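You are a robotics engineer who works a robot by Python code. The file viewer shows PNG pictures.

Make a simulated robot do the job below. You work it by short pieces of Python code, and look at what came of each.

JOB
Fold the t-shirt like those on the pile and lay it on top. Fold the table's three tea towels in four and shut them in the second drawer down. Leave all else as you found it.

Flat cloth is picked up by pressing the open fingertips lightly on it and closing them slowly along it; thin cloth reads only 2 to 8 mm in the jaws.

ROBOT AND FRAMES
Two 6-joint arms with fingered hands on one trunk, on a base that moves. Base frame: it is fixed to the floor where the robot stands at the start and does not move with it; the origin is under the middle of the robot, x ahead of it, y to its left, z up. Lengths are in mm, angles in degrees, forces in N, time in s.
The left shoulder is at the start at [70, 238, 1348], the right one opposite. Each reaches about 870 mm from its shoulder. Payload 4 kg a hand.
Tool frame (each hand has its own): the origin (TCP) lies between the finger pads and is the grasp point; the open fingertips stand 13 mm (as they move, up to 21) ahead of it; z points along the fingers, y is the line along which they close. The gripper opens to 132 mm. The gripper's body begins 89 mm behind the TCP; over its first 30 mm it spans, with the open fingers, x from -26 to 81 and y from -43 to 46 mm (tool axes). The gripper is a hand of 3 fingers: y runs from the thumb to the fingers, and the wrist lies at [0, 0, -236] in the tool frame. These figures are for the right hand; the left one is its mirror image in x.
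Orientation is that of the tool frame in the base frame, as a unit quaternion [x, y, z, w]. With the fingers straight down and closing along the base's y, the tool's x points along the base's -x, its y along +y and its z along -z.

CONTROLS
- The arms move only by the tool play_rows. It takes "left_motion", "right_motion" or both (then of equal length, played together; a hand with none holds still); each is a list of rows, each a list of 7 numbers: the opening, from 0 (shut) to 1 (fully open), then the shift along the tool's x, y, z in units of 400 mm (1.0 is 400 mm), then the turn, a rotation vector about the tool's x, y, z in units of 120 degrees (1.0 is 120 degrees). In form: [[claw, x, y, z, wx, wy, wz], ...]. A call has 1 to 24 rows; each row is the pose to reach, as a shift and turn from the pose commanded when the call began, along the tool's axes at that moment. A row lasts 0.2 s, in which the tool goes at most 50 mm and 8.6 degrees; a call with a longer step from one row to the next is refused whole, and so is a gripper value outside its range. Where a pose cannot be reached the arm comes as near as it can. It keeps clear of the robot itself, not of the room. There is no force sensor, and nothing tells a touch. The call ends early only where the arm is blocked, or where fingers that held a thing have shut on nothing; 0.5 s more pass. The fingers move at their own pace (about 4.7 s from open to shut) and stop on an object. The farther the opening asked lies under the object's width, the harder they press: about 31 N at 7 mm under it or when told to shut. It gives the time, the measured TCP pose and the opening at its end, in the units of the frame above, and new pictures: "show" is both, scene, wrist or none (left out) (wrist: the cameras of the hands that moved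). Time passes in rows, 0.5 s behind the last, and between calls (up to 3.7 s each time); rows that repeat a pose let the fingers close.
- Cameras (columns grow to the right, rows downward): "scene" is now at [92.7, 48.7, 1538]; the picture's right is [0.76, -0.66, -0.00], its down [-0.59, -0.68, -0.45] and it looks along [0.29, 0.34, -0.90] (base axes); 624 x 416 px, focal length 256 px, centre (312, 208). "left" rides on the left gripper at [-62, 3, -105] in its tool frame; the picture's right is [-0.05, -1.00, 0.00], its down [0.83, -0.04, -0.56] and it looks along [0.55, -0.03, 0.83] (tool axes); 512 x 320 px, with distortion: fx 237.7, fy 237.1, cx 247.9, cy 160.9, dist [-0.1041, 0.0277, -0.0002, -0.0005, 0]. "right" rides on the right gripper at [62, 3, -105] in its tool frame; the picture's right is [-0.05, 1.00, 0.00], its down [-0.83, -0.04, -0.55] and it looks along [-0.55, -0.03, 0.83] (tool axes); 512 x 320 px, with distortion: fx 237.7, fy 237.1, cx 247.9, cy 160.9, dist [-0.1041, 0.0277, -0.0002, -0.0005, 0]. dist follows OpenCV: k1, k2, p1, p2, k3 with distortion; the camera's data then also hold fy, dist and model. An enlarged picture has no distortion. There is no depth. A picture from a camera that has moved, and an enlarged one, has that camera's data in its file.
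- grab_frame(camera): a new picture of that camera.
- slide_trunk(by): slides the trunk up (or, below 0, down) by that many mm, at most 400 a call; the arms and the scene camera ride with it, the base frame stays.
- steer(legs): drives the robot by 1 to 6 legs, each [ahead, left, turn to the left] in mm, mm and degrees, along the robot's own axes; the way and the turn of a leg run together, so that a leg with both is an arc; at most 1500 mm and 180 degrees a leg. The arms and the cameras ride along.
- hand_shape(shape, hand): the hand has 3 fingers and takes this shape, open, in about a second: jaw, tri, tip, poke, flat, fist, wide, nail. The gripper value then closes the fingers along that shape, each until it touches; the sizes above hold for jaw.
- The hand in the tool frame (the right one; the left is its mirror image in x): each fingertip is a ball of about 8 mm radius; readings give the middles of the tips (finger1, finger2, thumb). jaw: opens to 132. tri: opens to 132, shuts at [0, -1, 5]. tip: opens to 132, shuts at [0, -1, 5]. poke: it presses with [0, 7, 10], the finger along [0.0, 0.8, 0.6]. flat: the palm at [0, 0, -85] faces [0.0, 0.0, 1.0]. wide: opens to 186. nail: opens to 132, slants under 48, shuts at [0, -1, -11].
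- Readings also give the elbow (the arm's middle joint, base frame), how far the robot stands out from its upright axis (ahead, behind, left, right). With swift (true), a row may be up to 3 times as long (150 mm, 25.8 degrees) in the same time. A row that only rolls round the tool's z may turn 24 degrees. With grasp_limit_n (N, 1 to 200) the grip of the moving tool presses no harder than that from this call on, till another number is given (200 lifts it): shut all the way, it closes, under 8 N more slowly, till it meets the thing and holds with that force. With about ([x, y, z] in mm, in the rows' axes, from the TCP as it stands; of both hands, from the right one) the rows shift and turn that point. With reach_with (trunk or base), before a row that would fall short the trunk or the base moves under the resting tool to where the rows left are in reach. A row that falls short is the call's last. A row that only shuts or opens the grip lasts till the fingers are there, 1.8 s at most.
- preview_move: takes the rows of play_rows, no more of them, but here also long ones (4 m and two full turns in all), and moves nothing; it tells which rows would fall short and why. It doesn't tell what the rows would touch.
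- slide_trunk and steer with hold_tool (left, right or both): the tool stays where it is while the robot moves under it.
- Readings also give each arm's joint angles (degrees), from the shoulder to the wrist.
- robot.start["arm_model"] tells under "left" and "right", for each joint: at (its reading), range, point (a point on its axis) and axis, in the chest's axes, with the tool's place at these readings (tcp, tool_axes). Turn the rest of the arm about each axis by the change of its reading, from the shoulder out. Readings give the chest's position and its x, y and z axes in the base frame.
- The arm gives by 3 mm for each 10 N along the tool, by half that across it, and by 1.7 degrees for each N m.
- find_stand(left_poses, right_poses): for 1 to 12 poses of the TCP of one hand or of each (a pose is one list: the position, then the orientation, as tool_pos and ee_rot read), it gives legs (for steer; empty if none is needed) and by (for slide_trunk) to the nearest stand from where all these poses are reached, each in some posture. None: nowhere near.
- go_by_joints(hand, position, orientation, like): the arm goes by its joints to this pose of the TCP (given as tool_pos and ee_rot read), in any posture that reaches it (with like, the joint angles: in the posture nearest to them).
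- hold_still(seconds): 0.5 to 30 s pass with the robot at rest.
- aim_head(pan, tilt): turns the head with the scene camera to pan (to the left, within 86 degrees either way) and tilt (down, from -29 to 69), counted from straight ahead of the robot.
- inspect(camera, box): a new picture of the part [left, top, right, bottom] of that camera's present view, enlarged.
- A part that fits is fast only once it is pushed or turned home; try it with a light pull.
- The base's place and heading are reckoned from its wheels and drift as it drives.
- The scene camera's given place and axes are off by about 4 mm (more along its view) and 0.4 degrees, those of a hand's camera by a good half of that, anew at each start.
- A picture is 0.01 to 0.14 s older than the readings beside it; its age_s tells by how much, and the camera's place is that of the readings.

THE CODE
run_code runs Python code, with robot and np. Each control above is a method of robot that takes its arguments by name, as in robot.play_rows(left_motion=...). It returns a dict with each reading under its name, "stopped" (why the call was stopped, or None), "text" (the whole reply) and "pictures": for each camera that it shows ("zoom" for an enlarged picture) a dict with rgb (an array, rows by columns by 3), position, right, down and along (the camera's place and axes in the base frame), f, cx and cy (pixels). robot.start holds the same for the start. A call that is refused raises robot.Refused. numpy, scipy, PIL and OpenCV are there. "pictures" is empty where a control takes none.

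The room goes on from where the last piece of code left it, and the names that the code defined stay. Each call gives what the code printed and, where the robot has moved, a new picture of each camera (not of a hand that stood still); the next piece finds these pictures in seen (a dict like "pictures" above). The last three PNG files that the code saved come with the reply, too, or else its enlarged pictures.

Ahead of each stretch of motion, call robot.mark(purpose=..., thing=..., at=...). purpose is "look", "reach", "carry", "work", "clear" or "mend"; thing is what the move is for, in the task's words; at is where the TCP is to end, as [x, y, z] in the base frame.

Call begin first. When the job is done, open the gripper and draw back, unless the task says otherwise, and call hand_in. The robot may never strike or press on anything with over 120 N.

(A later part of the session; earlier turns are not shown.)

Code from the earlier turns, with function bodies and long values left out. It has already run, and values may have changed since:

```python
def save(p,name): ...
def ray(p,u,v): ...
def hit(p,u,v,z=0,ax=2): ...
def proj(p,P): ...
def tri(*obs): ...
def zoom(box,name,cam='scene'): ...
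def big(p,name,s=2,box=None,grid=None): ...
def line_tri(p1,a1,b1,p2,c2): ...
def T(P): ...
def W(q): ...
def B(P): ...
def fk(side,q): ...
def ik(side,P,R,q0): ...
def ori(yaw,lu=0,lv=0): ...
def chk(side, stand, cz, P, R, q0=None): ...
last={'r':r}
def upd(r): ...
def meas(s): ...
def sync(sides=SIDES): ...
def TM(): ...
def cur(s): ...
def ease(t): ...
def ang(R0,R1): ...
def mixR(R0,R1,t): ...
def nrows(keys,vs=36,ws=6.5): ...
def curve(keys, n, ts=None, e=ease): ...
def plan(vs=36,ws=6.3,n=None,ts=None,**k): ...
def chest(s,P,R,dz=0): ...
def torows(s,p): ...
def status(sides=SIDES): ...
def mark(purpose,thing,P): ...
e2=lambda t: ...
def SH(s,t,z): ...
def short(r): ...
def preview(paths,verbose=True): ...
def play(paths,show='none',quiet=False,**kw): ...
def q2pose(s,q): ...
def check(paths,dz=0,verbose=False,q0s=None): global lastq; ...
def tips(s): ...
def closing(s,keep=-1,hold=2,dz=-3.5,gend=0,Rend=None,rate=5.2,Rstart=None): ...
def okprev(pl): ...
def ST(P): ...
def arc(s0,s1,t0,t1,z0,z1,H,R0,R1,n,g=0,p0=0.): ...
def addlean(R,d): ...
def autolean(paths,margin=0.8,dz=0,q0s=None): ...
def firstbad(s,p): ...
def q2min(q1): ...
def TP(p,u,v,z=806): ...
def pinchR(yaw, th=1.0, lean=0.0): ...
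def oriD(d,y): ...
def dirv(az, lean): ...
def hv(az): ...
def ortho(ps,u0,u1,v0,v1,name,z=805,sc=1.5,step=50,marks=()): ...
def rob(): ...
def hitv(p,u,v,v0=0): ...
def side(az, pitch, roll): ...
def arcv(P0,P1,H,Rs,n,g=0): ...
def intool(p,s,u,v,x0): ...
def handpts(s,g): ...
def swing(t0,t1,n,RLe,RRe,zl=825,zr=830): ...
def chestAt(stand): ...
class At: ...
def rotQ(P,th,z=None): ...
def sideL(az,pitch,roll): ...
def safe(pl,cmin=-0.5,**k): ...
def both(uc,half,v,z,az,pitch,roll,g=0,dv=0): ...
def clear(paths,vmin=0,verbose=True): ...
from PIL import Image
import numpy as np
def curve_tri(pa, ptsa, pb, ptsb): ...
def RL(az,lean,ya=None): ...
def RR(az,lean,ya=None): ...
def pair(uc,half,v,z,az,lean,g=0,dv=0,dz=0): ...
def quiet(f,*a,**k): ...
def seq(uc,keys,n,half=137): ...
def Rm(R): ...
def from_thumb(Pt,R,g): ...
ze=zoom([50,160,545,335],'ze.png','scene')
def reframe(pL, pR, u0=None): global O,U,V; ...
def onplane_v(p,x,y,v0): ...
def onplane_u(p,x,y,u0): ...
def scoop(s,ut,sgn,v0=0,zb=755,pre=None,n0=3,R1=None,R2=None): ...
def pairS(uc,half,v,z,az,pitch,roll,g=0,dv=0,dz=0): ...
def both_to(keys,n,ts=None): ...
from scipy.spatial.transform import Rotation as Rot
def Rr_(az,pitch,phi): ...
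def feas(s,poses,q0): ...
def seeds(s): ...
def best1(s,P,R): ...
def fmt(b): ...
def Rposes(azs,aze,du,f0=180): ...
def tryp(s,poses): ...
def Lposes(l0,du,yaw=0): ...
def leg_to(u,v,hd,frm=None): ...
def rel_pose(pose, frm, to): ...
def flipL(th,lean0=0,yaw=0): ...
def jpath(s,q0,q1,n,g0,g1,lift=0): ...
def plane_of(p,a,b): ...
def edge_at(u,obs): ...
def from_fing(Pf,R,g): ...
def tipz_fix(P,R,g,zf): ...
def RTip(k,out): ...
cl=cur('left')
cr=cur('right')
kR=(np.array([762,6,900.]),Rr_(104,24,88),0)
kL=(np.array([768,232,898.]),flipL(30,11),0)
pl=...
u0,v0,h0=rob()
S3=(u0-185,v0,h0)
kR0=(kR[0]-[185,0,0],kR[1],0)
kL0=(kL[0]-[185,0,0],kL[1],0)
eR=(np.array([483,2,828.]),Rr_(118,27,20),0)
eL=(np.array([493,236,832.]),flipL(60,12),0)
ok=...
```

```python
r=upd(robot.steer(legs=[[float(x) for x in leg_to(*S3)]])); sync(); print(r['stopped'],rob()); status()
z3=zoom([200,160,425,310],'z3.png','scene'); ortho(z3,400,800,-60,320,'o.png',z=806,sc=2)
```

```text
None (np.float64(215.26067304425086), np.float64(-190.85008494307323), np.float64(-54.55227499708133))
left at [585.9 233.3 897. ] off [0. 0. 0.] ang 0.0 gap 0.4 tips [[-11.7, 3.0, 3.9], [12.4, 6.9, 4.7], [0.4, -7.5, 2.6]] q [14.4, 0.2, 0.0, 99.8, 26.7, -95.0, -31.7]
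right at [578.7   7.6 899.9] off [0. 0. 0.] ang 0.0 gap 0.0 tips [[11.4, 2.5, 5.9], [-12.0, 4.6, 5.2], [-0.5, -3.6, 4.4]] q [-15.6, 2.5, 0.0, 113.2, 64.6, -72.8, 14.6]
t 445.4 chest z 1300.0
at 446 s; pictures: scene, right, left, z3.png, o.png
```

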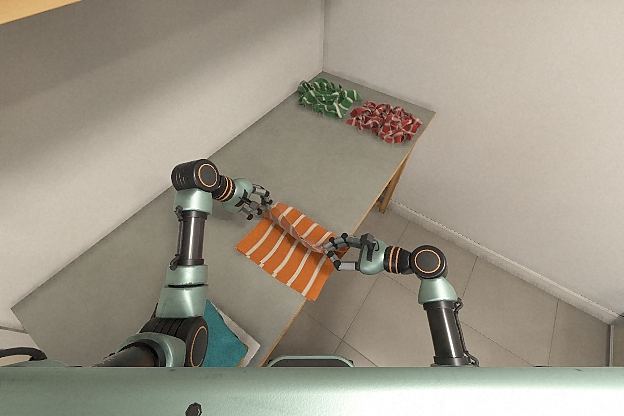

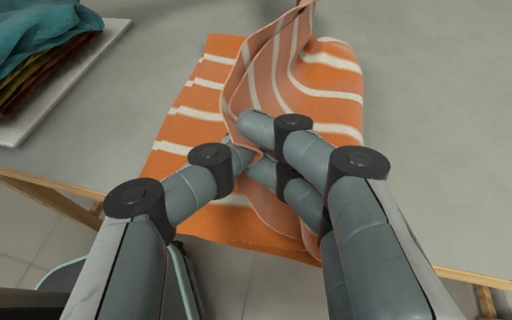

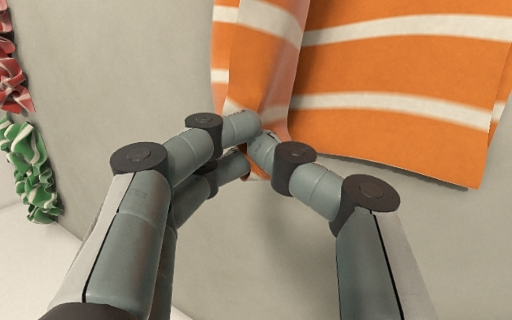

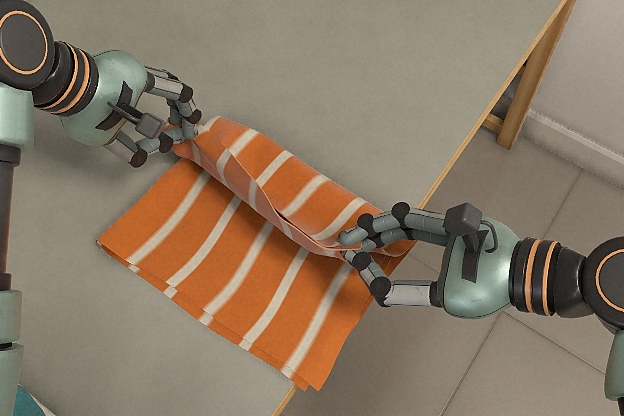

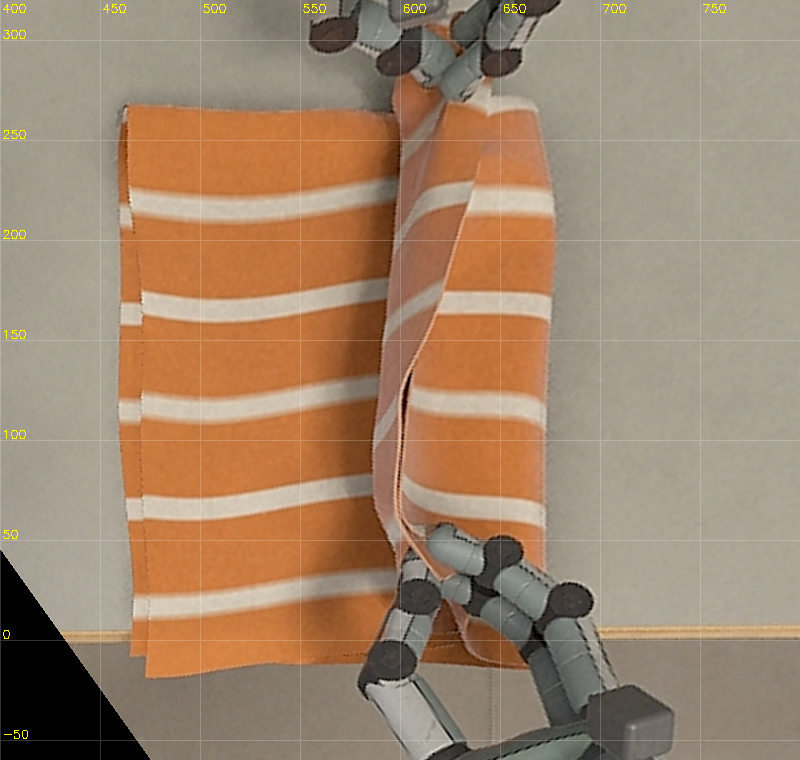

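```python
print(TP(seen['left'],479,189,810),TP(seen['right'],208,34,810),TP(seen['right'],139,178,804))
cl=cur('left'); cr=cur('right')
eR=(np.array([486,-1,829.]),Rr_(117,27,22),0); eL=(np.array([494,239,833.]),flipL(60,12),0)
mR=(np.array([530,2,860.]),mixR(cr[1],eR[1],0.6),0); mL=(np.array([538,237,860.]),mixR(cl[1],eL[1],0.6),0)
pl={'right':curve([cr,mR,eR],13),'left':curve([cl,mL,eL],13)}
if safe(pl):
    r=play(pl,grasp_limit_n=14)
    z3=zoom([200,190,380,310],'z3.png','scene'); ortho(z3,400,750,-60,320,'o.png',z=812,sc=2)
```

```text
[455.8 257.8 810. ] [453.2 265.1 810. ] [466.7  17.6 804. ]
right n 13 err 0.0@7 body 2.5@12 step 12 7.0 min [-21.  -7. 106.  57. -82. -69.] max [-16.   2. 113.  66. -73.  10.]
left n 13 err 0.0@9 body 10.6@0 step 11 2.9 min [-14.   1.  99.  29. -93. -63.] max [ 13.  22. 104.  76. -50. -32.]
clear {'right': (10.3, 12, 2), 'left': (6.6, 12, 8)}
right at [484.6   0.9 828.8] off [-1.4  1.9 -0.2] ang 0.3 gap 0.0 tips [[11.6, 3.6, 5.7], [-12.0, 4.6, 5.2], [0.7, -3.2, 3.1]] q [-20.6, -6.9, 0.0, 105.9, 57.1, -81.8, -69.7]
left at [492.7 238.8 832.9] off [-1.3 -0.2 -0.1] ang 0.3 gap 0.0 tips [[-12.0, 0.2, 2.5], [11.6, 5.9, 4.0], [-0.4, -5.9, 3.6]] q [-14.0, 21.7, 0.0, 99.6, 76.6, -49.3, -62.9]
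t 448.8 chest z 1300.0
at 449 s; pictures: scene, right, left, z3.png, o.png
```

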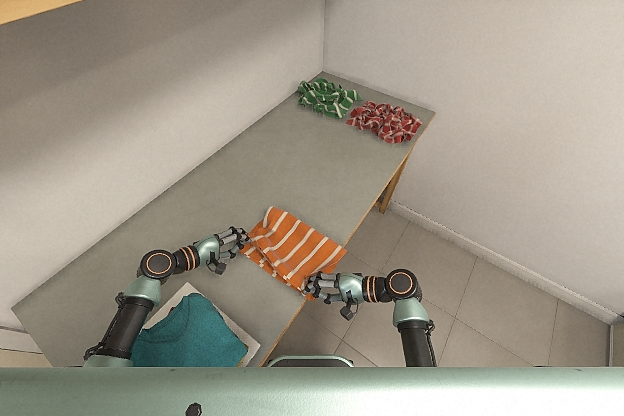

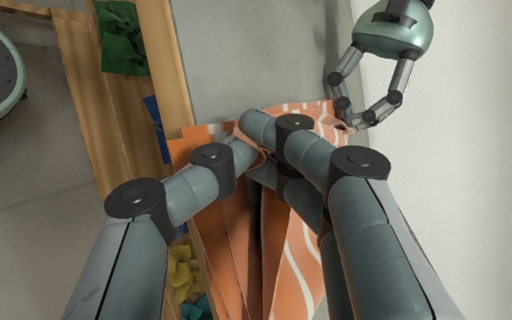

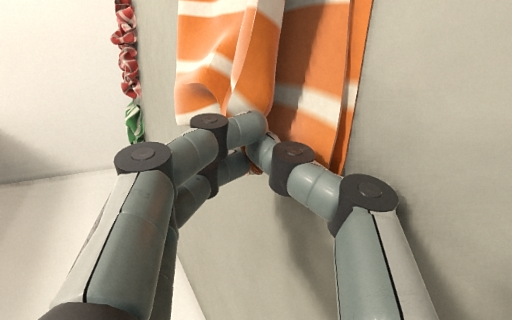

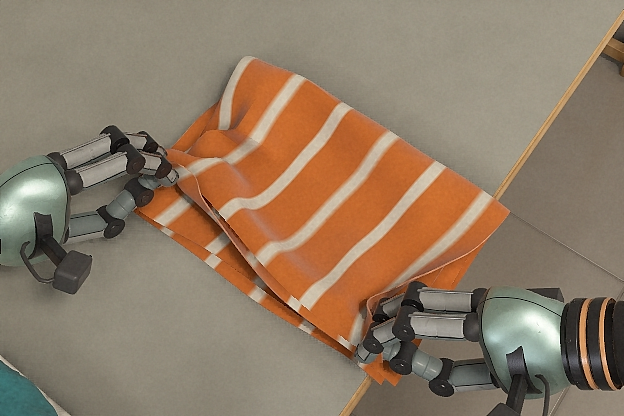

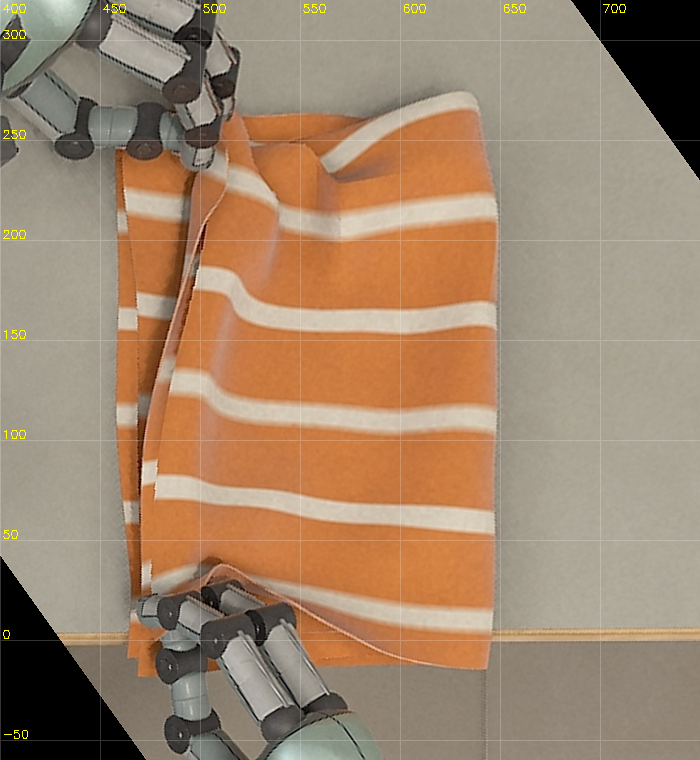

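```python
def boxclear(pl,lo,hi):
    lo=np.array(lo,float); hi=np.array(hi,float); out={}
    for s,p in pl.items():
        m=1e9
        for P,R,g in p:
            hp=handpts(s,g); pts,rad=(hp[0],hp[1]) if isinstance(hp,tuple) else (hp[:,:3],hp[:,3])
            Q=P+np.array(pts)@R.T
            d=np.linalg.norm(np.maximum(np.maximum(lo-Q,Q-hi),0),axis=1)-rad
            m=min(m,d.min())
        out[s]=round(float(m),1)
    return out
hp=handpts('left',20); print(type(hp), [np.shape(x) for x in hp] if isinstance(hp,tuple) else np.shape(hp))
def thumb_of(p): return p[0]+p[1]@np.array([0,-(p[2]/2+9),4.])
cl=cur('left'); cr=cur('right'); print(thumb_of(cl),thumb_of(cr))
RL1=flipL(60,12); RL2=flipL(45,10)
ll=[from_thumb((487,241,822),RL1,0),from_thumb((484,243,821),RL1,0),from_thumb((483,243,820.5),RL1,5),from_thumb((481,244,820.5),RL1,11),from_thumb((476,245,820.5),RL1,16),
    from_thumb((467,246,820.5),RL1,21),from_thumb((455,248,821),mixR(RL1,RL2,0.3),26),from_thumb((444,250,826),mixR(RL1,RL2,0.6),30),from_thumb((436,252,845),RL2,33),from_thumb((436,252,875),RL2,35)]
RR1=Rr_(117,26,18)
rr=[from_thumb((485,-6,819.5),RR1,0),from_thumb((484,-10,819),RR1,0),from_thumb((484,-11,818.5),RR1,5),from_thumb((484,-13,818),RR1,11),from_thumb((485,-17,817),RR1,16),
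    from_thumb((487,-24,816),RR1,21),from_thumb((491,-34,816),RR1,26),from_thumb((497,-46,818),RR1,30),from_thumb((506,-58,826),RR1,33),from_thumb((518,-66,842),RR1,35)]
pl={'left':ll,'right':rr}
print(boxclear(pl,(95,15,800),(322,280,890)))
ok=safe(pl)
```

```text
<class 'numpy.ndarray'> (14, 4)
[492.9 238.2 823.2] [483.1  -2.7 819.7]
{'left': -11.4, 'right': 145.4}
left n 10 err 0.0@6 body 31.9@0 step 31 6.1 min [-17.  23.  99.  61. -60. -64.] max [-14.  36. 118.  81. -48. -29.]
right n 10 err 0.0@4 body 4.0@0 step 22 0.0 min [-22.  -5. 105.  60. -82. -74.] max [-20.   9. 113.  72. -79. -66.]
clear {'left': (4.4, 1, 8), 'right': (10.8, 0, 2)}
at 449 s; pictures: scene
```

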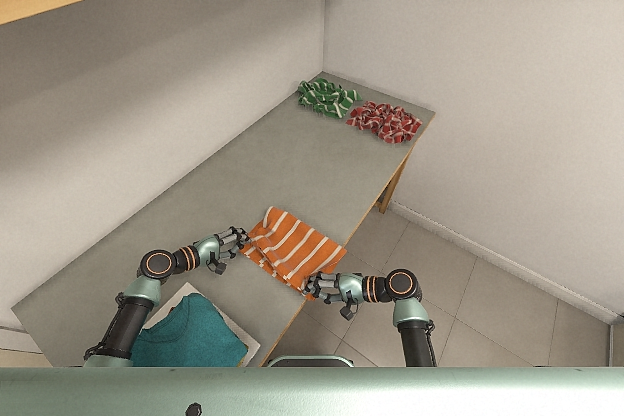

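```python
LA=[flipL(a,b) for a,b in [(60,12),(59,13),(57,15),(54,17),(51,19),(48,20),(45,20),(42,20),(38,18),(34,15)]]
Lp=[((487,241,822),0),((484,243,821),0),((483,243,820.5),5),((481,244,820.5),11),((476,245,820.5),16),((467,247,820.5),21),((456,250,821),26),((446,253,826),30),((440,255,845),33),((440,255,875),35)]
ll=[from_thumb(p,R,g) for (p,g),R in zip(Lp,LA)]
pl={'left':ll,'right':rr}
bc=boxclear(pl,(95,15,800),(322,280,890)); print(bc)
if bc['left']>3 and safe(pl):
    r=play({s:pl[s][:2] for s in pl},quiet=True)
    mark('clear','orange tea towel',rr[-1][0])
    r=play({s:pl[s][2:] for s in pl})
    z3=zoom([200,190,380,310],'z3.png','scene'); ortho(z3,400,750,-60,320,'o.png',z=812,sc=2)
```

```text
{'left': -8.7, 'right': 145.4}
at 449 s; pictures: none, as the robot has not moved
```

```python
print(np.round(handpts('left',20)))
for p in [cur('left')]+ll:
    hp=handpts('left',p[2]); Q=p[0]+hp[:,:3]@p[1].T
    lo=np.array([95,15,800.]);hi=np.array([322,280,890.])
    d=np.linalg.norm(np.maximum(np.maximum(lo-Q,Q-hi),0),axis=1)-hp[:,3]; i=d.argmin(); print(i,round(d[i],1),np.round(Q[i]))
zp=zoom([120,260,285,370],'zp.png','scene')
```

```text
[[  12.   18.    5.    8.]
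 [ -12.   18.    5.    8.]
 [   0.  -18.    4.    8.]
 [  15.   31.  -19.    9.]
 [ -15.   31.  -19.    9.]
 [   0.  -31.  -20.    9.]
 [  15.   48.  -49.   11.]
 [ -15.   48.  -49.   11.]
 [   0.  -48.  -47.   11.]
 [   0.   20. -100.   27.]
 [   0.  -18. -100.   27.]
 [ -68.    3. -108.   16.]
 [   0.    0. -170.   42.]
 [   0.    0. -236.   58.]]
12 -3.7 [350. 274. 916.]
12 -8.7 [344. 277. 915.]
12 -8.3 [343. 282. 916.]
12 -0.0 [348. 288. 922.]
12 11.9 [355. 295. 930.]
12 21.7 [359. 302. 937.]
12 28.7 [359. 307. 944.]
12 34.7 [356. 310. 952.]
10 37.9 [385. 289. 903.]
10 46.7 [385. 287. 928.]
8 59.3 [391. 268. 902.]
at 449 s; pictures: zp.png
```

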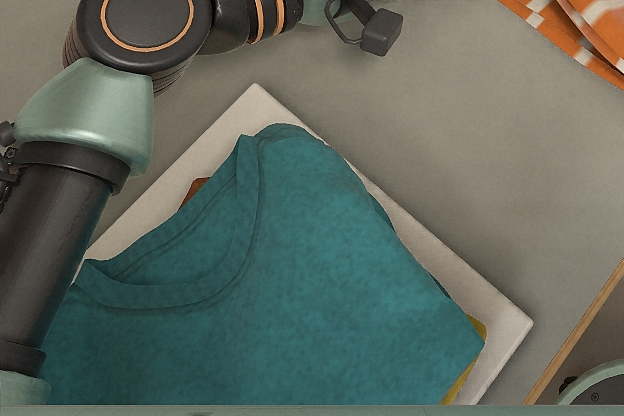

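```python
print(TP(zp,275,124,875),TP(zp,320,140,875),TP(zp,485,340,870),TP(zp,240,136,880))
LA=[flipL(a,b) for a,b in [(58,14),(56,16),(54,17),(52,18),(50,19),(48,20),(45,20),(42,20),(38,18),(34,15)]]
ll=[from_thumb(p,R,g) for (p,g),R in zip(Lp,LA)]
pl={'left':ll,'right':rr}
bc=boxclear(pl,(95,15,800),(320,262,888)); print(bc)
if bc['left']>3 and safe(pl):
    r=play({s:pl[s][:2] for s in pl},quiet=True)
    mark('clear','orange tea towel',rr[-1][0])
    r=play({s:pl[s][2:] for s in pl})
    z3=zoom([200,190,380,310],'z3.png','scene'); ortho(z3,400,750,-60,320,'o.png',z=812,sc=2)
```

```text
[301.3 222.2 875. ] [311.3 191.  875. ] [290.3  29.5 870. ] [283.7 231.5 880. ]
{'left': 5.2, 'right': 147.4}
left n 10 err 0.0@0 body 32.3@0 step 29 5.0 min [-12.  23.  98.  58. -81. -61.] max [ -4.  30. 113.  77. -53. -27.]
right n 10 err 0.0@4 body 4.0@0 step 22 0.0 min [-22.  -5. 105.  60. -82. -74.] max [-20.   9. 113.  72. -79. -66.]
clear {'left': (7.2, 0, 8), 'right': (10.8, 0, 2)}
left at [459.3 255.9 893. ] off [-0.5 -0.1 -0. ] ang 0.4 gap 34.0 tips [[-12.2, 25.0, 4.7], [11.8, 24.2, 4.8], [-0.2, -25.8, 3.7]] q [-4.0, 29.8, 0.0, 113.2, 58.4, -81.0, -26.2]
right at [521.7 -55.4 866.4] off [-0.2  0.3 -0. ] ang 0.1 gap 34.8 tips [[12.1, 24.7, 4.8], [-12.0, 26.1, 5.9], [-0.5, -26.2, 3.3]] q [-21.9, 9.4, 0.0, 113.1, 72.0, -79.4, -65.8]
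t 452.2 chest z 1300.0
at 452 s; pictures: scene, right, left, z3.png, o.png
```

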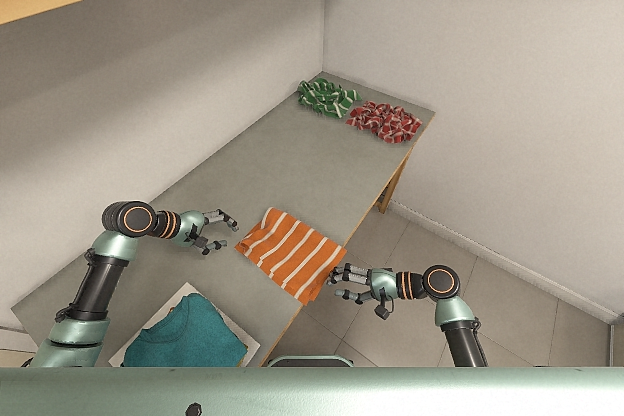

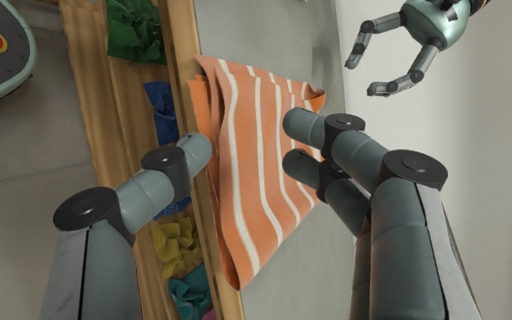

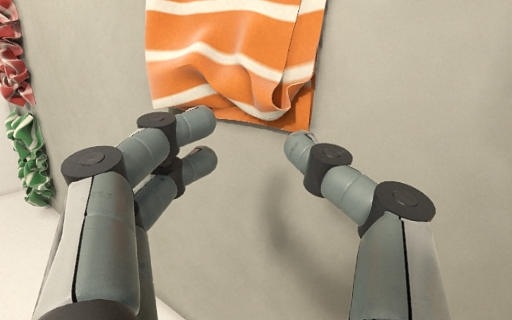

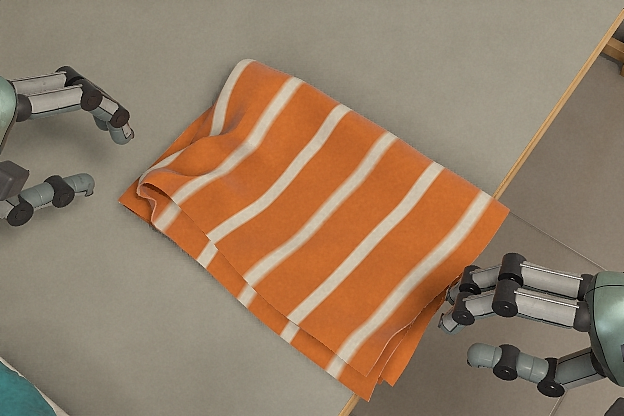

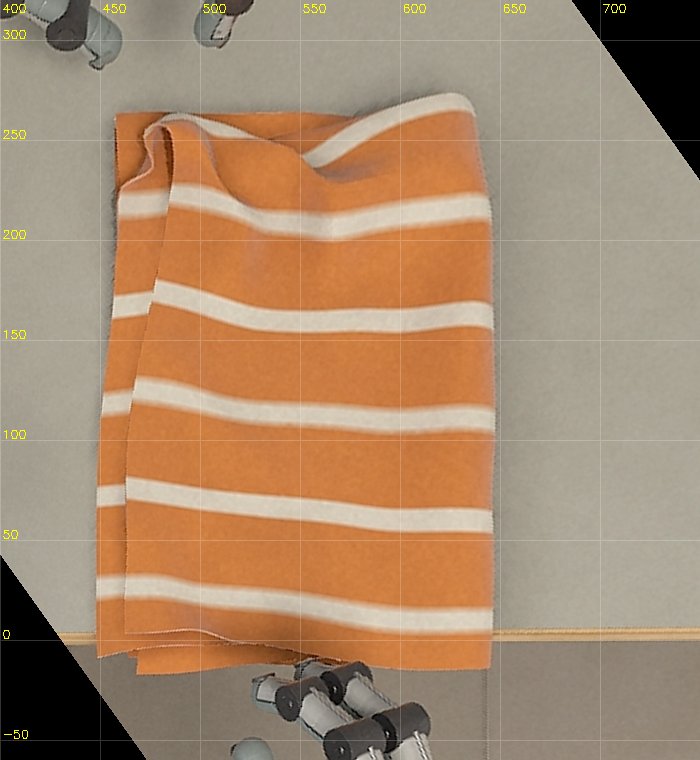

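```python
mark('reach','red tea towel',np.array([1180,100,900.]))
r=upd(robot.slide_trunk(by=130)); sync()
r=upd(robot.steer(legs=[[float(x) for x in leg_to(1075,-335,0)]])); sync(); print(r['stopped'],rob()); status()
zr=zoom([315,195,465,330],'zr.png','scene'); print(zr['rgb'].shape)
```

```text
None (np.float64(1073.7335609763516), np.float64(-338.95528635584924), np.float64(-1.6522749970813493))
left at [ 862.6  129.6 1023.1] off [0. 0. 0.] ang 0.0 gap 34.4 tips [[-12.2, 25.0, 4.7], [11.8, 24.2, 4.8], [-0.2, -25.8, 3.7]] q [-3.9, 29.8, 0.0, 113.0, 58.6, -80.9, -26.4]
right at [1148.2   -9.5  996.5] off [0. 0. 0.] ang 0.0 gap 34.8 tips [[11.9, 26.0, 4.2], [-12.0, 26.1, 5.9], [-0.5, -26.2, 3.3]] q [-22.0, 9.4, 0.0, 113.1, 72.1, -79.3, -65.9]
t 459.5 chest z 1430.0
(416, 624, 3)
at 460 s; pictures: scene, right, left, zr.png
```

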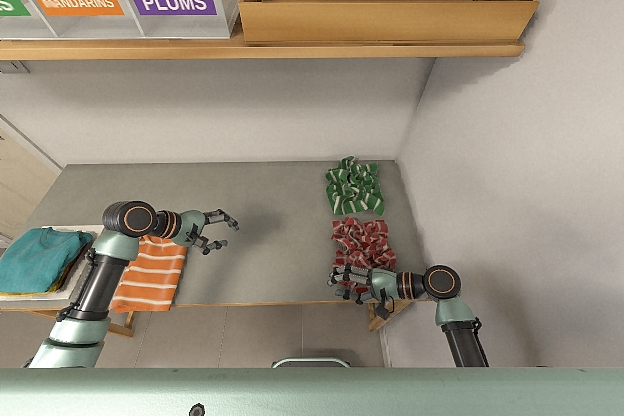

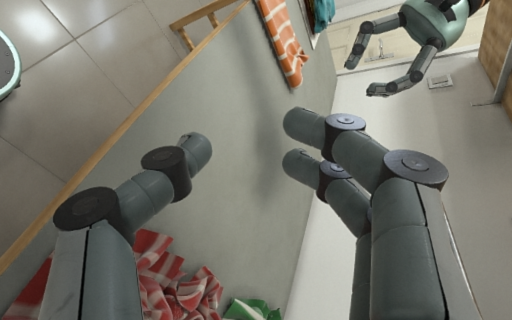

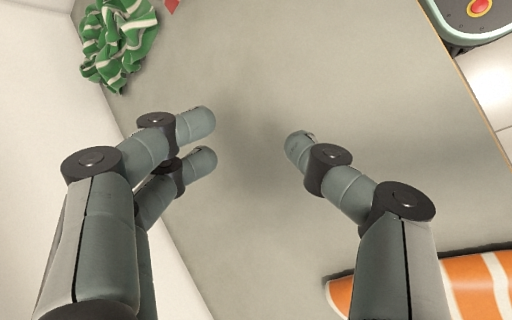

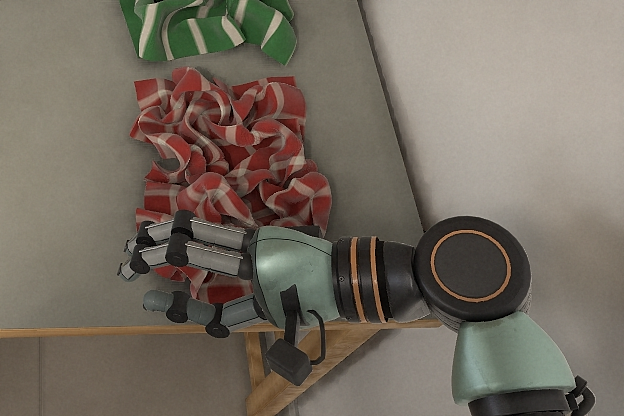

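```python
za=zoom([322,208,400,260],'za.png','scene')
zb=zoom([110,215,270,315],'zb.png','right')
ortho(za,1110,1400,130,350,'o.png',z=810,sc=4,step=20)
```

```text
at 460 s; pictures: za.png, zb.png, o.png
```

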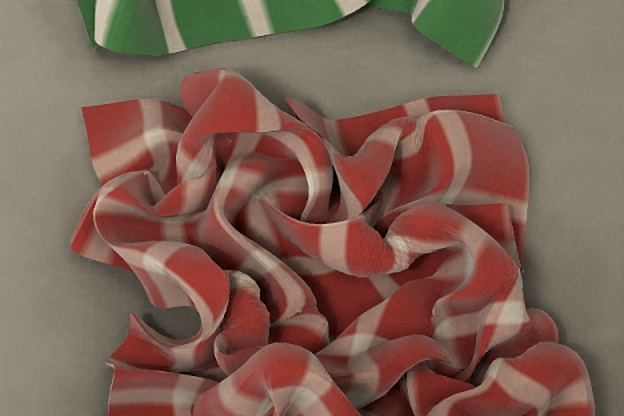

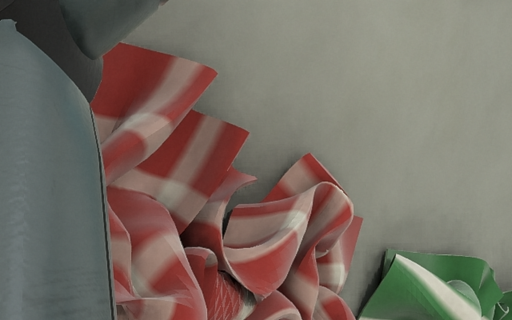

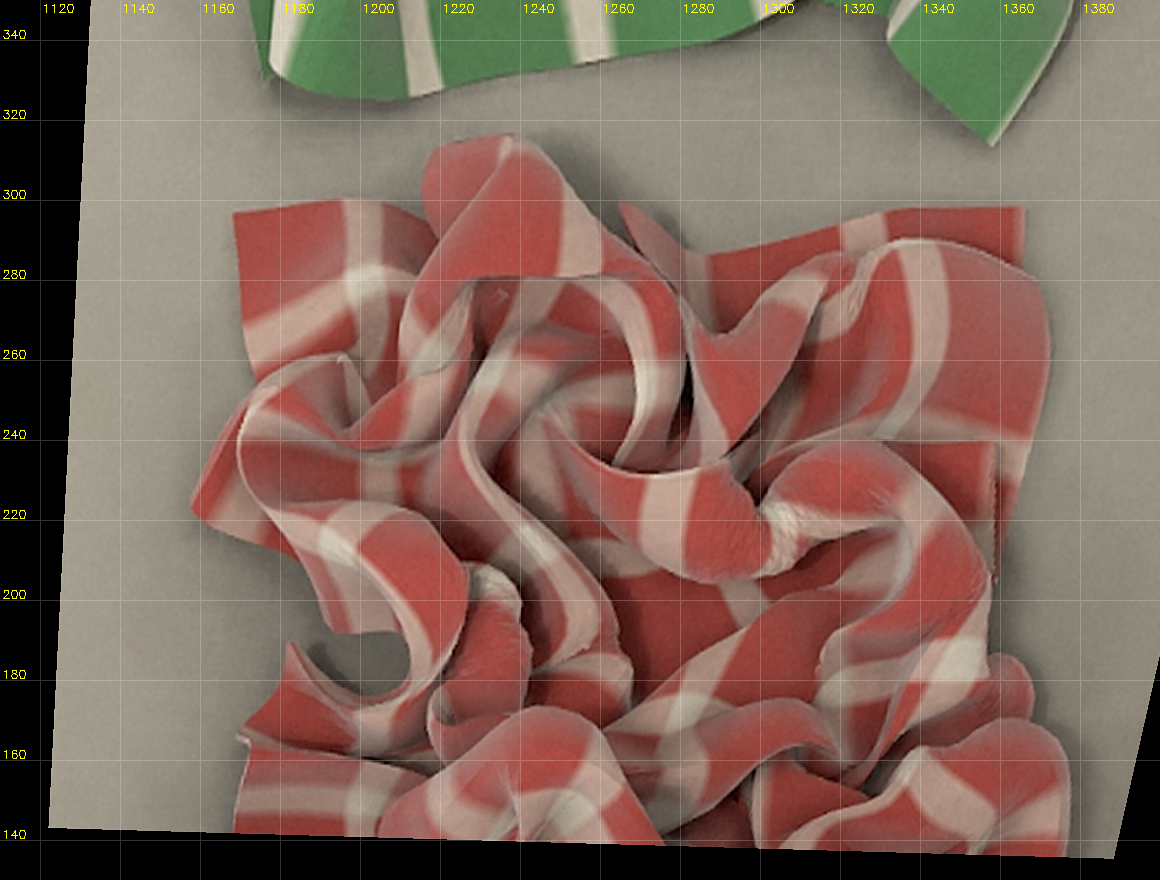

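```python
def crop(p,box,name,k=6):
    im=Image.fromarray(p['rgb']).crop(box); im.resize((im.width*k,im.height*k),Image.LANCZOS).save(name)
print(TP(zb,217,72,806),TP(zb,217,72,825),TP(zb,120,43,806),TP(zb,250,131,806),TP(zb,362,218,806))
crop(ze,(445,180,565,300),'c1.png',7)
zc=zoom([0,215,150,320],'zc.png','right')
zd=zoom([322,255,400,307],'zd.png','scene')
```

```text
[1159.9  140.6  806. ] [1164.4  124.2  825. ] [1171.9   88.5  806. ] [1173.1  176.8  806. ] [1179.6  291.3  806. ]
at 460 s; pictures: c1.png, zc.png, zd.png
```

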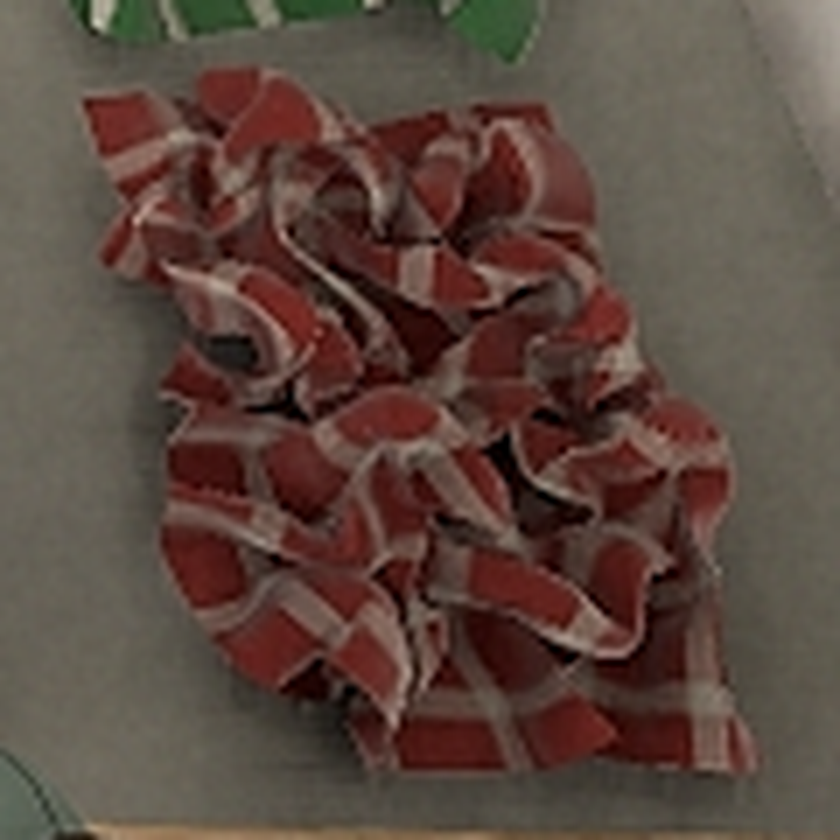

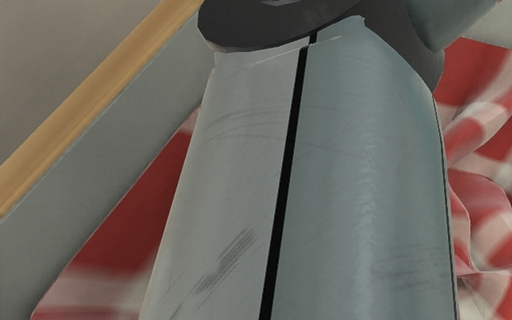

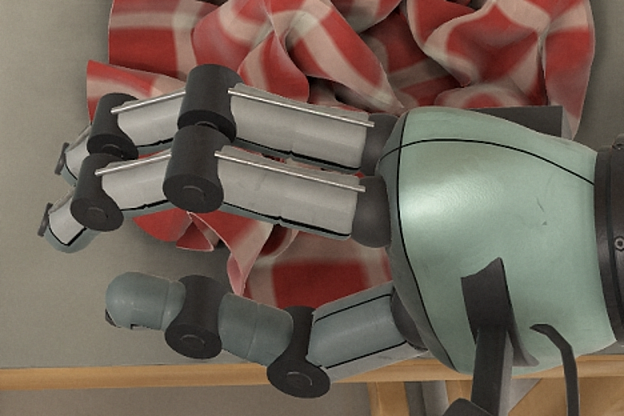

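```python
P,e=tri((za,82,107),(zb,362,218)); print(T(P),e)
P,e=tri((za,72,245),(zb,309,153)); print('fold tip',T(P),e)
zl=zoom([140,0,220,50],'zl.png','left')
P,e=tri((za,82,107),(seen['left'],172,13)); print(T(P),e)
print(np.round(pinchR(0,1.3),3))
for st in [(1060,-300,-25,1430),(1060,-280,-25,1380),(1040,-270,-30,1380),(1074,-270,-22,1380),(1030,-260,-30,1430)]:
    with At(st):
        print(st,[fmt(best1('left',(1183,280,815),oriD(dirv(0,l),hv(90)))) for l in (0,8,15)],[fmt(best1('left',(1183,280,815),oriD(dirv(60,l),hv(90)))) for l in (10,20)])
```

```text
[1174.1  309.8  791.5] [3.640496360165895, 3.6404963601659017]
fold tip [1162.5  232.1  797.3] [2.820445652312565, 2.820445652312444]
[1168.6  292.2  811.3] [3.099295173709595, 3.0992951737098133]
[[ 0.  1.  0.]
 [ 1.  0.  0.]
 [ 0.  0. -1.]]
(1060, -300, -25, 1430) ['  -  ', '   8(  28)', '   9(  23)'] ['   2(  33)', '  -1(  33)']
(1060, -280, -25, 1380) ['   1(  33)', '   2(  29)', '   4(  26)'] ['  -3(  31)', '  -4(  30)']
(1040, -270, -30, 1380) ['   2(  35)', '   3(  32)', '   5(  30)'] ['  -1(  34)', '  -3(  34)']
(1074, -270, -22, 1380) ['  -2(  31)', '  -0(  27)', '   1(  24)'] ['  -6(  29)', '  -7(  27)']
(1030, -260, -30, 1430) ['   3(  38)', '   4(  33)', '   5(  29)'] ['  -2(  37)', '  -3(  37)']
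at 460 s; pictures: zl.png
```

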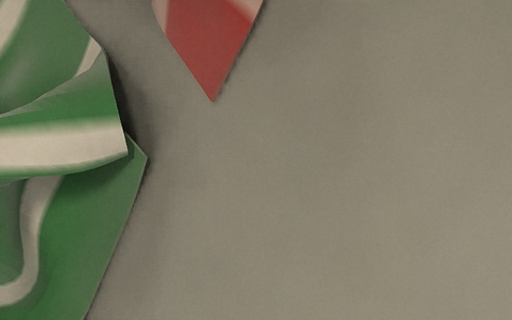

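```python
S=(1035,-295,-27)
print(last['stands_out'] if 'stands_out' in last else [k for k in last.keys()])
pr_=rel_pose(cur('right'),rob(),S); print(pr_[0], pr_[0]-236*pr_[1][:,2]); clear({'right':[pr_]})
RP=oriD(dirv(0,7),hv(98))
with At((*S,1430)):
    print([fmt(best1('left',(1184,280,z),RP)) for z in (812,880)])
```

```text
['r']
[1243.3  -29.2  996.5] [1415.7 -153.  1099.7]
clear {'right': (-18.7, 0, 'shelf/wall', 13)}
['   6(  40)', '   4(  40)']
at 460 s; pictures: none, as the robot has not moved
```

```python
here=rob()
tL=rel_pose((np.array([1180,272,935.]),RP,22),S,here)
tR=(np.array([1262,-30,960.]),oriD(dirv(110,12),hv(90)),34)
print(tL[0]); pr_=rel_pose(tR,here,S); clear({'right':[pr_]})
pl={'left':curve([cur('left'),tL],16),'right':curve([cur('right'),tR],16)}
if safe(pl):
    r=play(pl)
    zr=zoom([315,195,465,330],'zr.png','scene')
    zr2=zoom([60,0,452,245],'zr2.png','right')
    r=upd(robot.steer(legs=[[float(x) for x in leg_to(*S)]])); sync(); print(r['stopped'],rob()); status()
    z5=zoom([130,20,386,180],'z5.png','left')
```

```text
[962.  235.5 935. ]
clear {'right': (64.2, 0, 'shelf/wall', 13)}
left n 16 err 0.0@11 body 0.7@13 step 13 6.2 min [ -3. -10.  70.  -3. -95. -24.] max [ 27.  27. 112.  55. -82.  39.]
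right n 16 err 0.0@3 body -9.6@15 step 9 6.2 min [-32. -19. 115. -10. -93. -63.] max [-23.  10. 134.  70. -74. -13.]
clear {'left': (118.3, 15, 0), 'right': (40.1, 0, 'shelf/wall', 13)}
at 460 s; pictures: none, as the robot has not moved
```

```python
tR=(np.array([1292,-15,950.]),oriD(dirv(95,35),hv(90)),34)
pr_=rel_pose(tR,here,S); print(pr_[0]); clear({'right':[pr_]})
tL=rel_pose((np.array([1176,274,930.]),oriD(dirv(0,10),hv(98)),22),S,here)
pl={'left':curve([cur('left'),tL],15),'right':curve([cur('right'),tR],15)}
if safe(pl):
    r=play(pl)
    zr=zoom([315,195,465,330],'zr.png','scene')
    zr2=zoom([60,0,452,245],'zr2.png','right')
    r=upd(robot.steer(legs=[[float(x) for x in leg_to(*S)]])); sync(); print(r['stopped'],rob()); status()
    z5=zoom([130,20,386,180],'z5.png','left')
```

```text
[1370.9  -95.7  950. ]
clear {'right': (49.5, 0, 'shelf/wall', 7)}
left n 15 err 0.0@10 body 2.3@12 step 14 6.6 min [ -3.  -9.  71.   1. -94. -24.] max [ 25.  27. 112.  55. -82.  38.]
right n 15 err 0.0@4 body 2.7@14 step 13 6.0 min [-43.  -6. 114.   3. -77. -64.] max [-23.  13. 133.  71. -54.  -7.]
clear {'left': (112.5, 14, 0), 'right': (35.6, 2, 'shelf/wall', 13)}
left at [957.7 235.2 930.6] off [ 0.1 -0.5  0.6] ang 0.1 gap 21.6 tips [[-11.9, 19.1, 4.5], [12.2, 18.0, 5.0], [0.8, -20.1, 3.8]] q [24.8, -8.7, 0.0, 72.0, 0.8, -91.9, 38.3]
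right at [1291.6  -15.9  950.6] off [-0.4 -0.9  0.6] ang 0.1 gap 34.4 tips [[11.9, 26.0, 4.2], [-11.6, 24.8, 4.4], [-0.5, -26.2, 3.3]] q [-42.8, -6.1, 0.0, 132.7, 3.1, -55.5, -7.1]
t 463.0 chest z 1430.0
None (np.float64(1035.7656571395075), np.float64(-293.5472663787992), np.float64(-27.352274997081395))
left at [1177.7  274.5  929.6] off [0. 0. 0.] ang 0.0 gap 20.8 tips [[-11.4, 19.4, 5.9], [12.0, 19.2, 6.0], [0.8, -20.1, 3.8]] q [24.8, -8.7, 0.0, 72.0, 0.8, -91.9, 38.2]
right at [1371.   -96.   949.9] off [0. 0. 0.] ang 0.0 gap 34.4 tips [[11.9, 26.0, 4.2], [-11.6, 24.8, 4.4], [-0.5, -26.2, 3.3]] q [-42.8, -5.9, 0.0, 132.6, 3.2, -55.4, -7.0]
t 464.6 chest z 1430.0
at 465 s; pictures: scene, right, left, zr.png, zr2.png, z5.png
```

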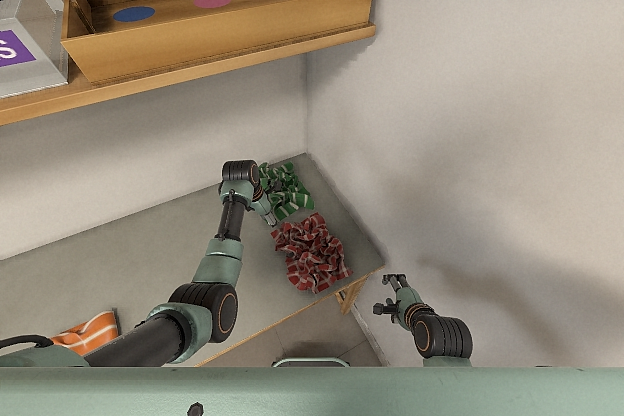

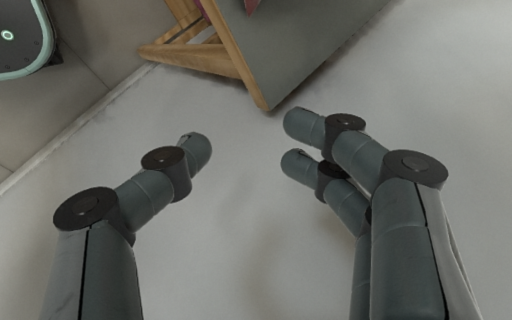

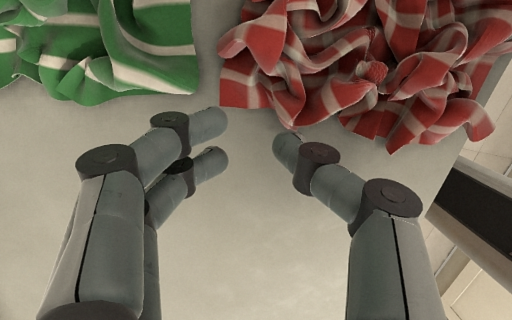

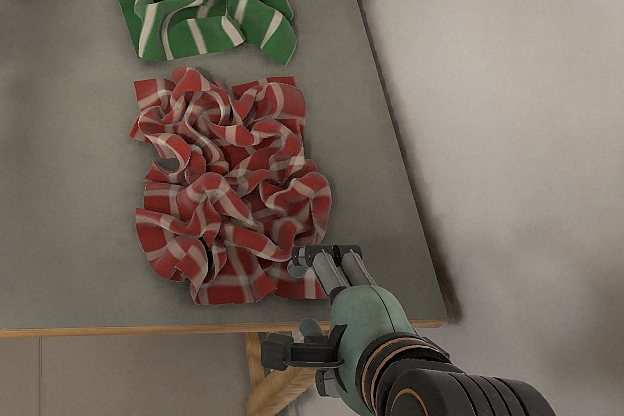

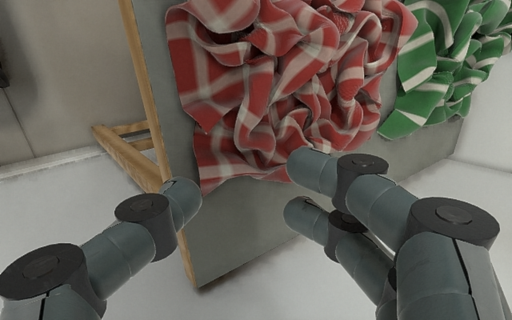

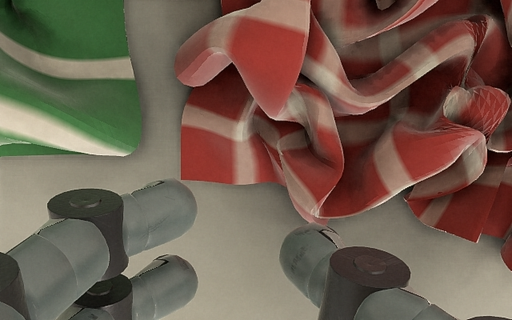

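```python
ortho(z5,1130,1260,200,350,'o.png',z=805,sc=6,step=10)
print(TP(z5,181,180,805),TP(z5,182,110,805),TP(z5,283,184,805),TP(z5,138,152,806))
zs=zoom([262,212,310,244],'zs.png','scene')
P,e=tri((z5,320,217),(za,96,205)); print(T(P),e)
P,e=tri((z5,283,148),(za,146,174)); print(T(P),e)
```

```text
[1171.4  297.6  805. ] [1205.8  301.6  805. ] [1178.6  243.6  805. ] [1181.9  321.1  806. ]
[1169.8  228.6  836.3] [1.9016324762702548, 1.9016324762701922]
[1196.   251.3  822.8] [2.6157304558359793, 2.615730455836079]
at 465 s; pictures: o.png, zs.png
```

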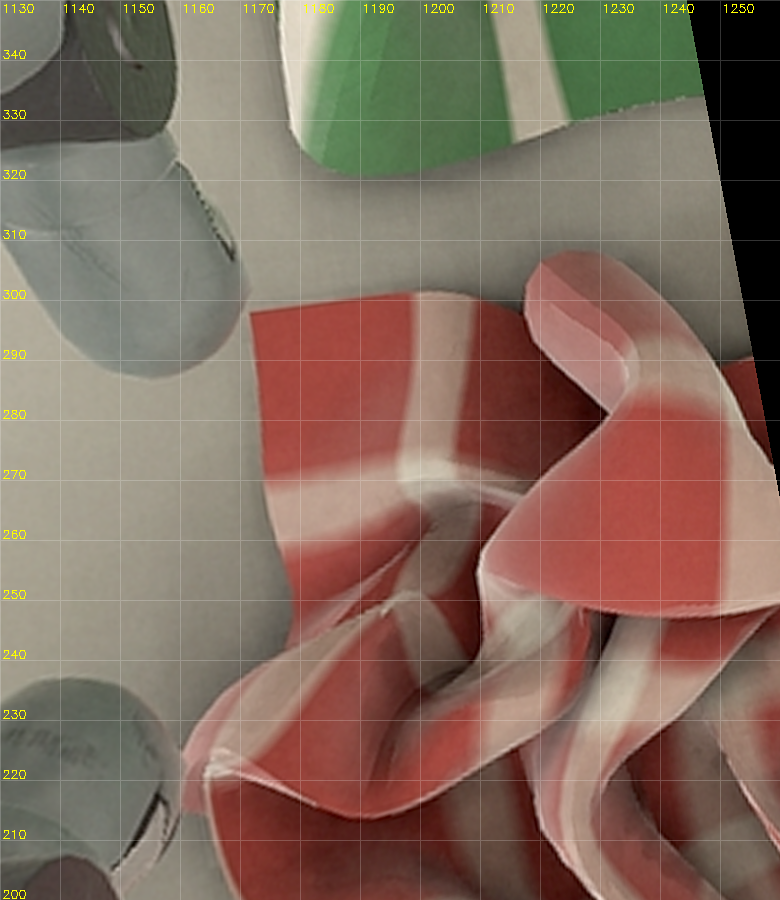

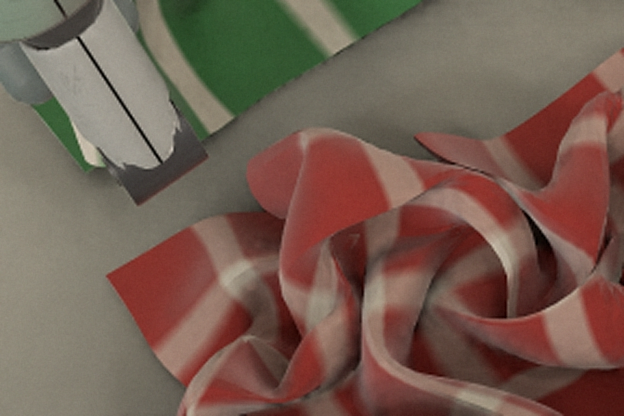

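```python
def pinch_rows(Pf,R,g0=30,gland=16,zf=808.3,zt=809.3,keep=0.0,extra=2.0,hover=(8,3)):
    # Pf: (u,v) of the fingers' middle at the start. keep: share of the closing made by the thumb
    def pose(uv,g,zf_,zt_):
        Rr=R
        for _ in range(3):
            d=(Rr@np.array([0,g/2+8,5.])-Rr@np.array([0,-(g/2+9),4.]))[2]-(zf_-zt_)
            ax=np.cross(Rr[:,1],[0,0,1.]); ax/=np.linalg.norm(ax)
            Rr=Rot.from_rotvec(-ax*d/(g+17)).as_matrix()@Rr
        return from_fing((uv[0],uv[1],zf_),Rr,g)
    yh=R[:2,1]/np.linalg.norm(R[:2,1]); Pf=np.array(Pf,float)
    rows=[pose(Pf,gland,zf+hover[0],zt+hover[0]+1)]
    g=gland
    while g<g0:
        g=min(g0,g+5); rows.append(pose(Pf,g,zf+hover[1]+1.5,zt+hover[1]+2.5))
    rows+= [pose(Pf,g0,zf+1,zt+1),pose(Pf,g0,zf,zt)]
    n=int(np.ceil(g0/5.0))
    for i in range(1,n+1):
        g=g0*(1-i/n); k=i/n
        rows.append(pose(Pf-yh*(g0-g)*(1-keep),g,zf-extra*k,zt-extra*k))
    rows+=[rows[-1]]*2
    return rows
RP=oriD(dirv(3,5),hv(94))
rows=pinch_rows((1187,300.5),RP)
pre=curve([cur('left'),(rows[0][0]+np.array([-2,2,30]),rows[0][1],17),rows[0]],6)
pl={'left':pre+rows[1:]}
print([np.round(x[0]).tolist() for x in pl['left']])
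if safe(pl,cmin=-5.5):
    mark('reach','red tea towel, far left corner',rows[-1][0])
    r=play(pl,grasp_limit_n=12)
    z5=zoom([150,60,342,180],'z5.png','left'); zs=zoom([255,205,327,253],'zs.png','scene')
```

```text
[[1179.0, 278.0, 917.0], [1181.0, 282.0, 898.0], [1184.0, 286.0, 876.0], [1185.0, 287.0, 854.0], [1187.0, 286.0, 835.0], [1188.0, 285.0, 822.0], [1188.0, 282.0, 818.0], [1188.0, 280.0, 818.0], [1188.0, 278.0, 818.0], [1188.0, 278.0, 814.0], [1188.0, 278.0, 813.0], [1188.0, 275.0, 813.0], [1189.0, 273.0, 813.0], [1189.0, 270.0, 812.0], [1189.0, 268.0, 812.0], [1189.0, 265.0, 812.0], [1189.0, 263.0, 811.0], [1189.0, 263.0, 811.0], [1189.0, 263.0, 811.0]]
left n 19 err 0.0@12 body 3.0@0 step 22 1.7 min [ 26. -10.  26.  -5. -89.  37.] max [ 40.  -8.  67.   1. -65.  38.]
clear {'left': (-4.7, 18, 0)}
left at [1189.3  264.   814.4] off [0.1 1.4 3.1] ang 0.3 gap 8.8 tips [[-12.0, 7.9, 2.7], [12.8, 9.1, 2.3], [0.0, -5.2, 0.1]] q [32.5, -10.0, 0.0, 38.1, -4.7, -67.6, 38.2]
t 468.9 chest z 1430.0
at 469 s; pictures: scene, left, z5.png, zs.png
```

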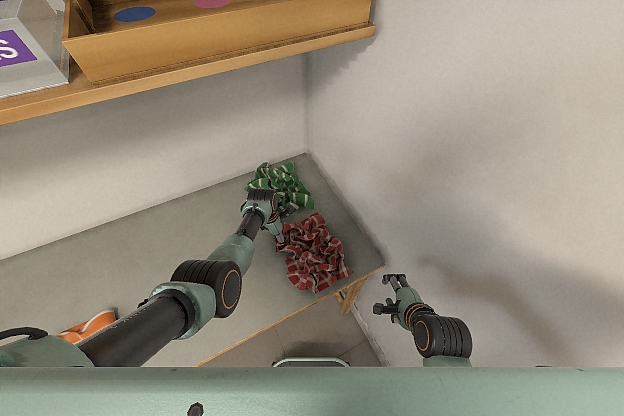

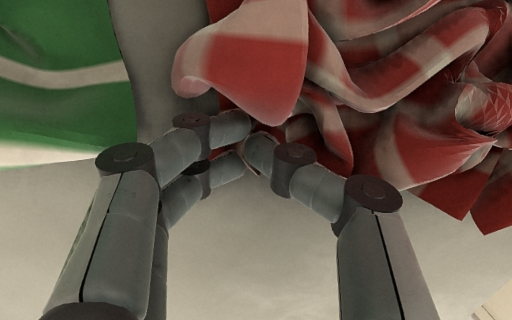

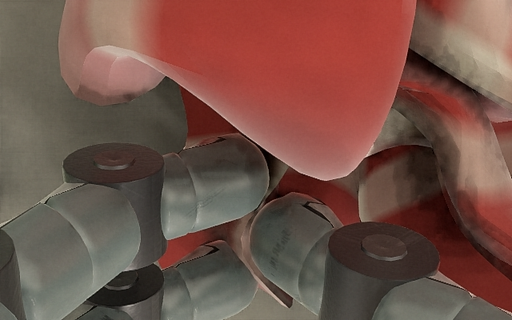

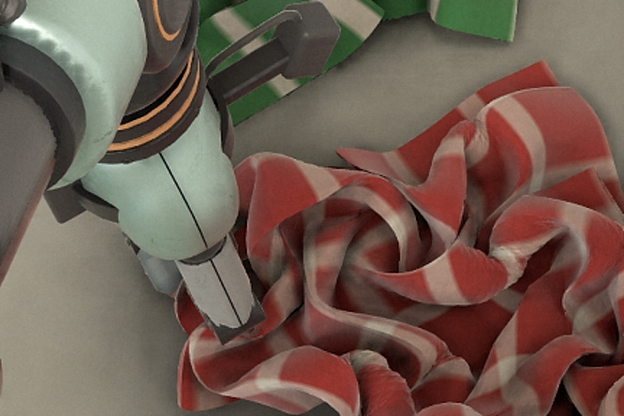

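```python
c=cur('left')
k1=(c[0]+np.array([-6,3,22]),c[1],0); k2=(np.array([1120,292,905.]),oriD(dirv(10,22),hv(85)),0)
pl={'left':curve([c,k1,k2],8)}
if safe(pl,cmin=-5.5):
    mark('work','red tea towel: draw out the far hem',np.array([860,280,905.]))
    r=play(pl,grasp_limit_n=12)
    z5=zoom([150,60,342,180],'z5.png','left')
    if not r['bad']:
        r=upd(robot.steer(legs=[[float(x) for x in leg_to(1045,-285,0)]])); sync(); print(r['stopped'],rob()); status()
        zs=zoom([215,180,425,320],'zs.png','scene')
```

```text
left n 8 err 0.0@5 body 2.8@1 step 19 3.5 min [ 16. -10.  41.  -5. -81.  22.] max [ 32.   4.  78.  21. -70.  38.]
clear {'left': (6.0, 0, 0)}
left at [1119.8  291.   905.6] off [-0.2 -1.   0.6] ang 0.3 gap 4.4 tips [[-12.3, 8.3, 3.9], [12.9, 7.4, 4.0], [-0.1, -5.5, 0.7]] q [15.3, 3.5, 0.0, 79.3, 21.1, -81.3, 22.2]
t 471.5 chest z 1430.0
None (np.float64(1045.3504148815434), np.float64(-280.4563374955425), np.float64(-0.052274997081326546))
left at [854.5 275.3 905.6] off [0. 0. 0.] ang 0.0 gap 4.4 tips [[-11.3, 6.9, 3.6], [12.9, 7.4, 4.0], [-0.1, -5.5, 0.7]] q [15.3, 3.5, 0.0, 79.3, 21.2, -81.3, 22.2]
right at [1253.9   44.3  950.2] off [0. 0. 0.] ang 0.0 gap 34.4 tips [[11.9, 26.0, 4.2], [-11.6, 24.8, 4.4], [-0.5, -26.2, 3.3]] q [-42.6, -6.0, 0.0, 132.6, 3.1, -55.5, -7.0]
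t 473.4 chest z 1430.0
at 474 s; pictures: scene, right, left, z5.png, zs.png
```

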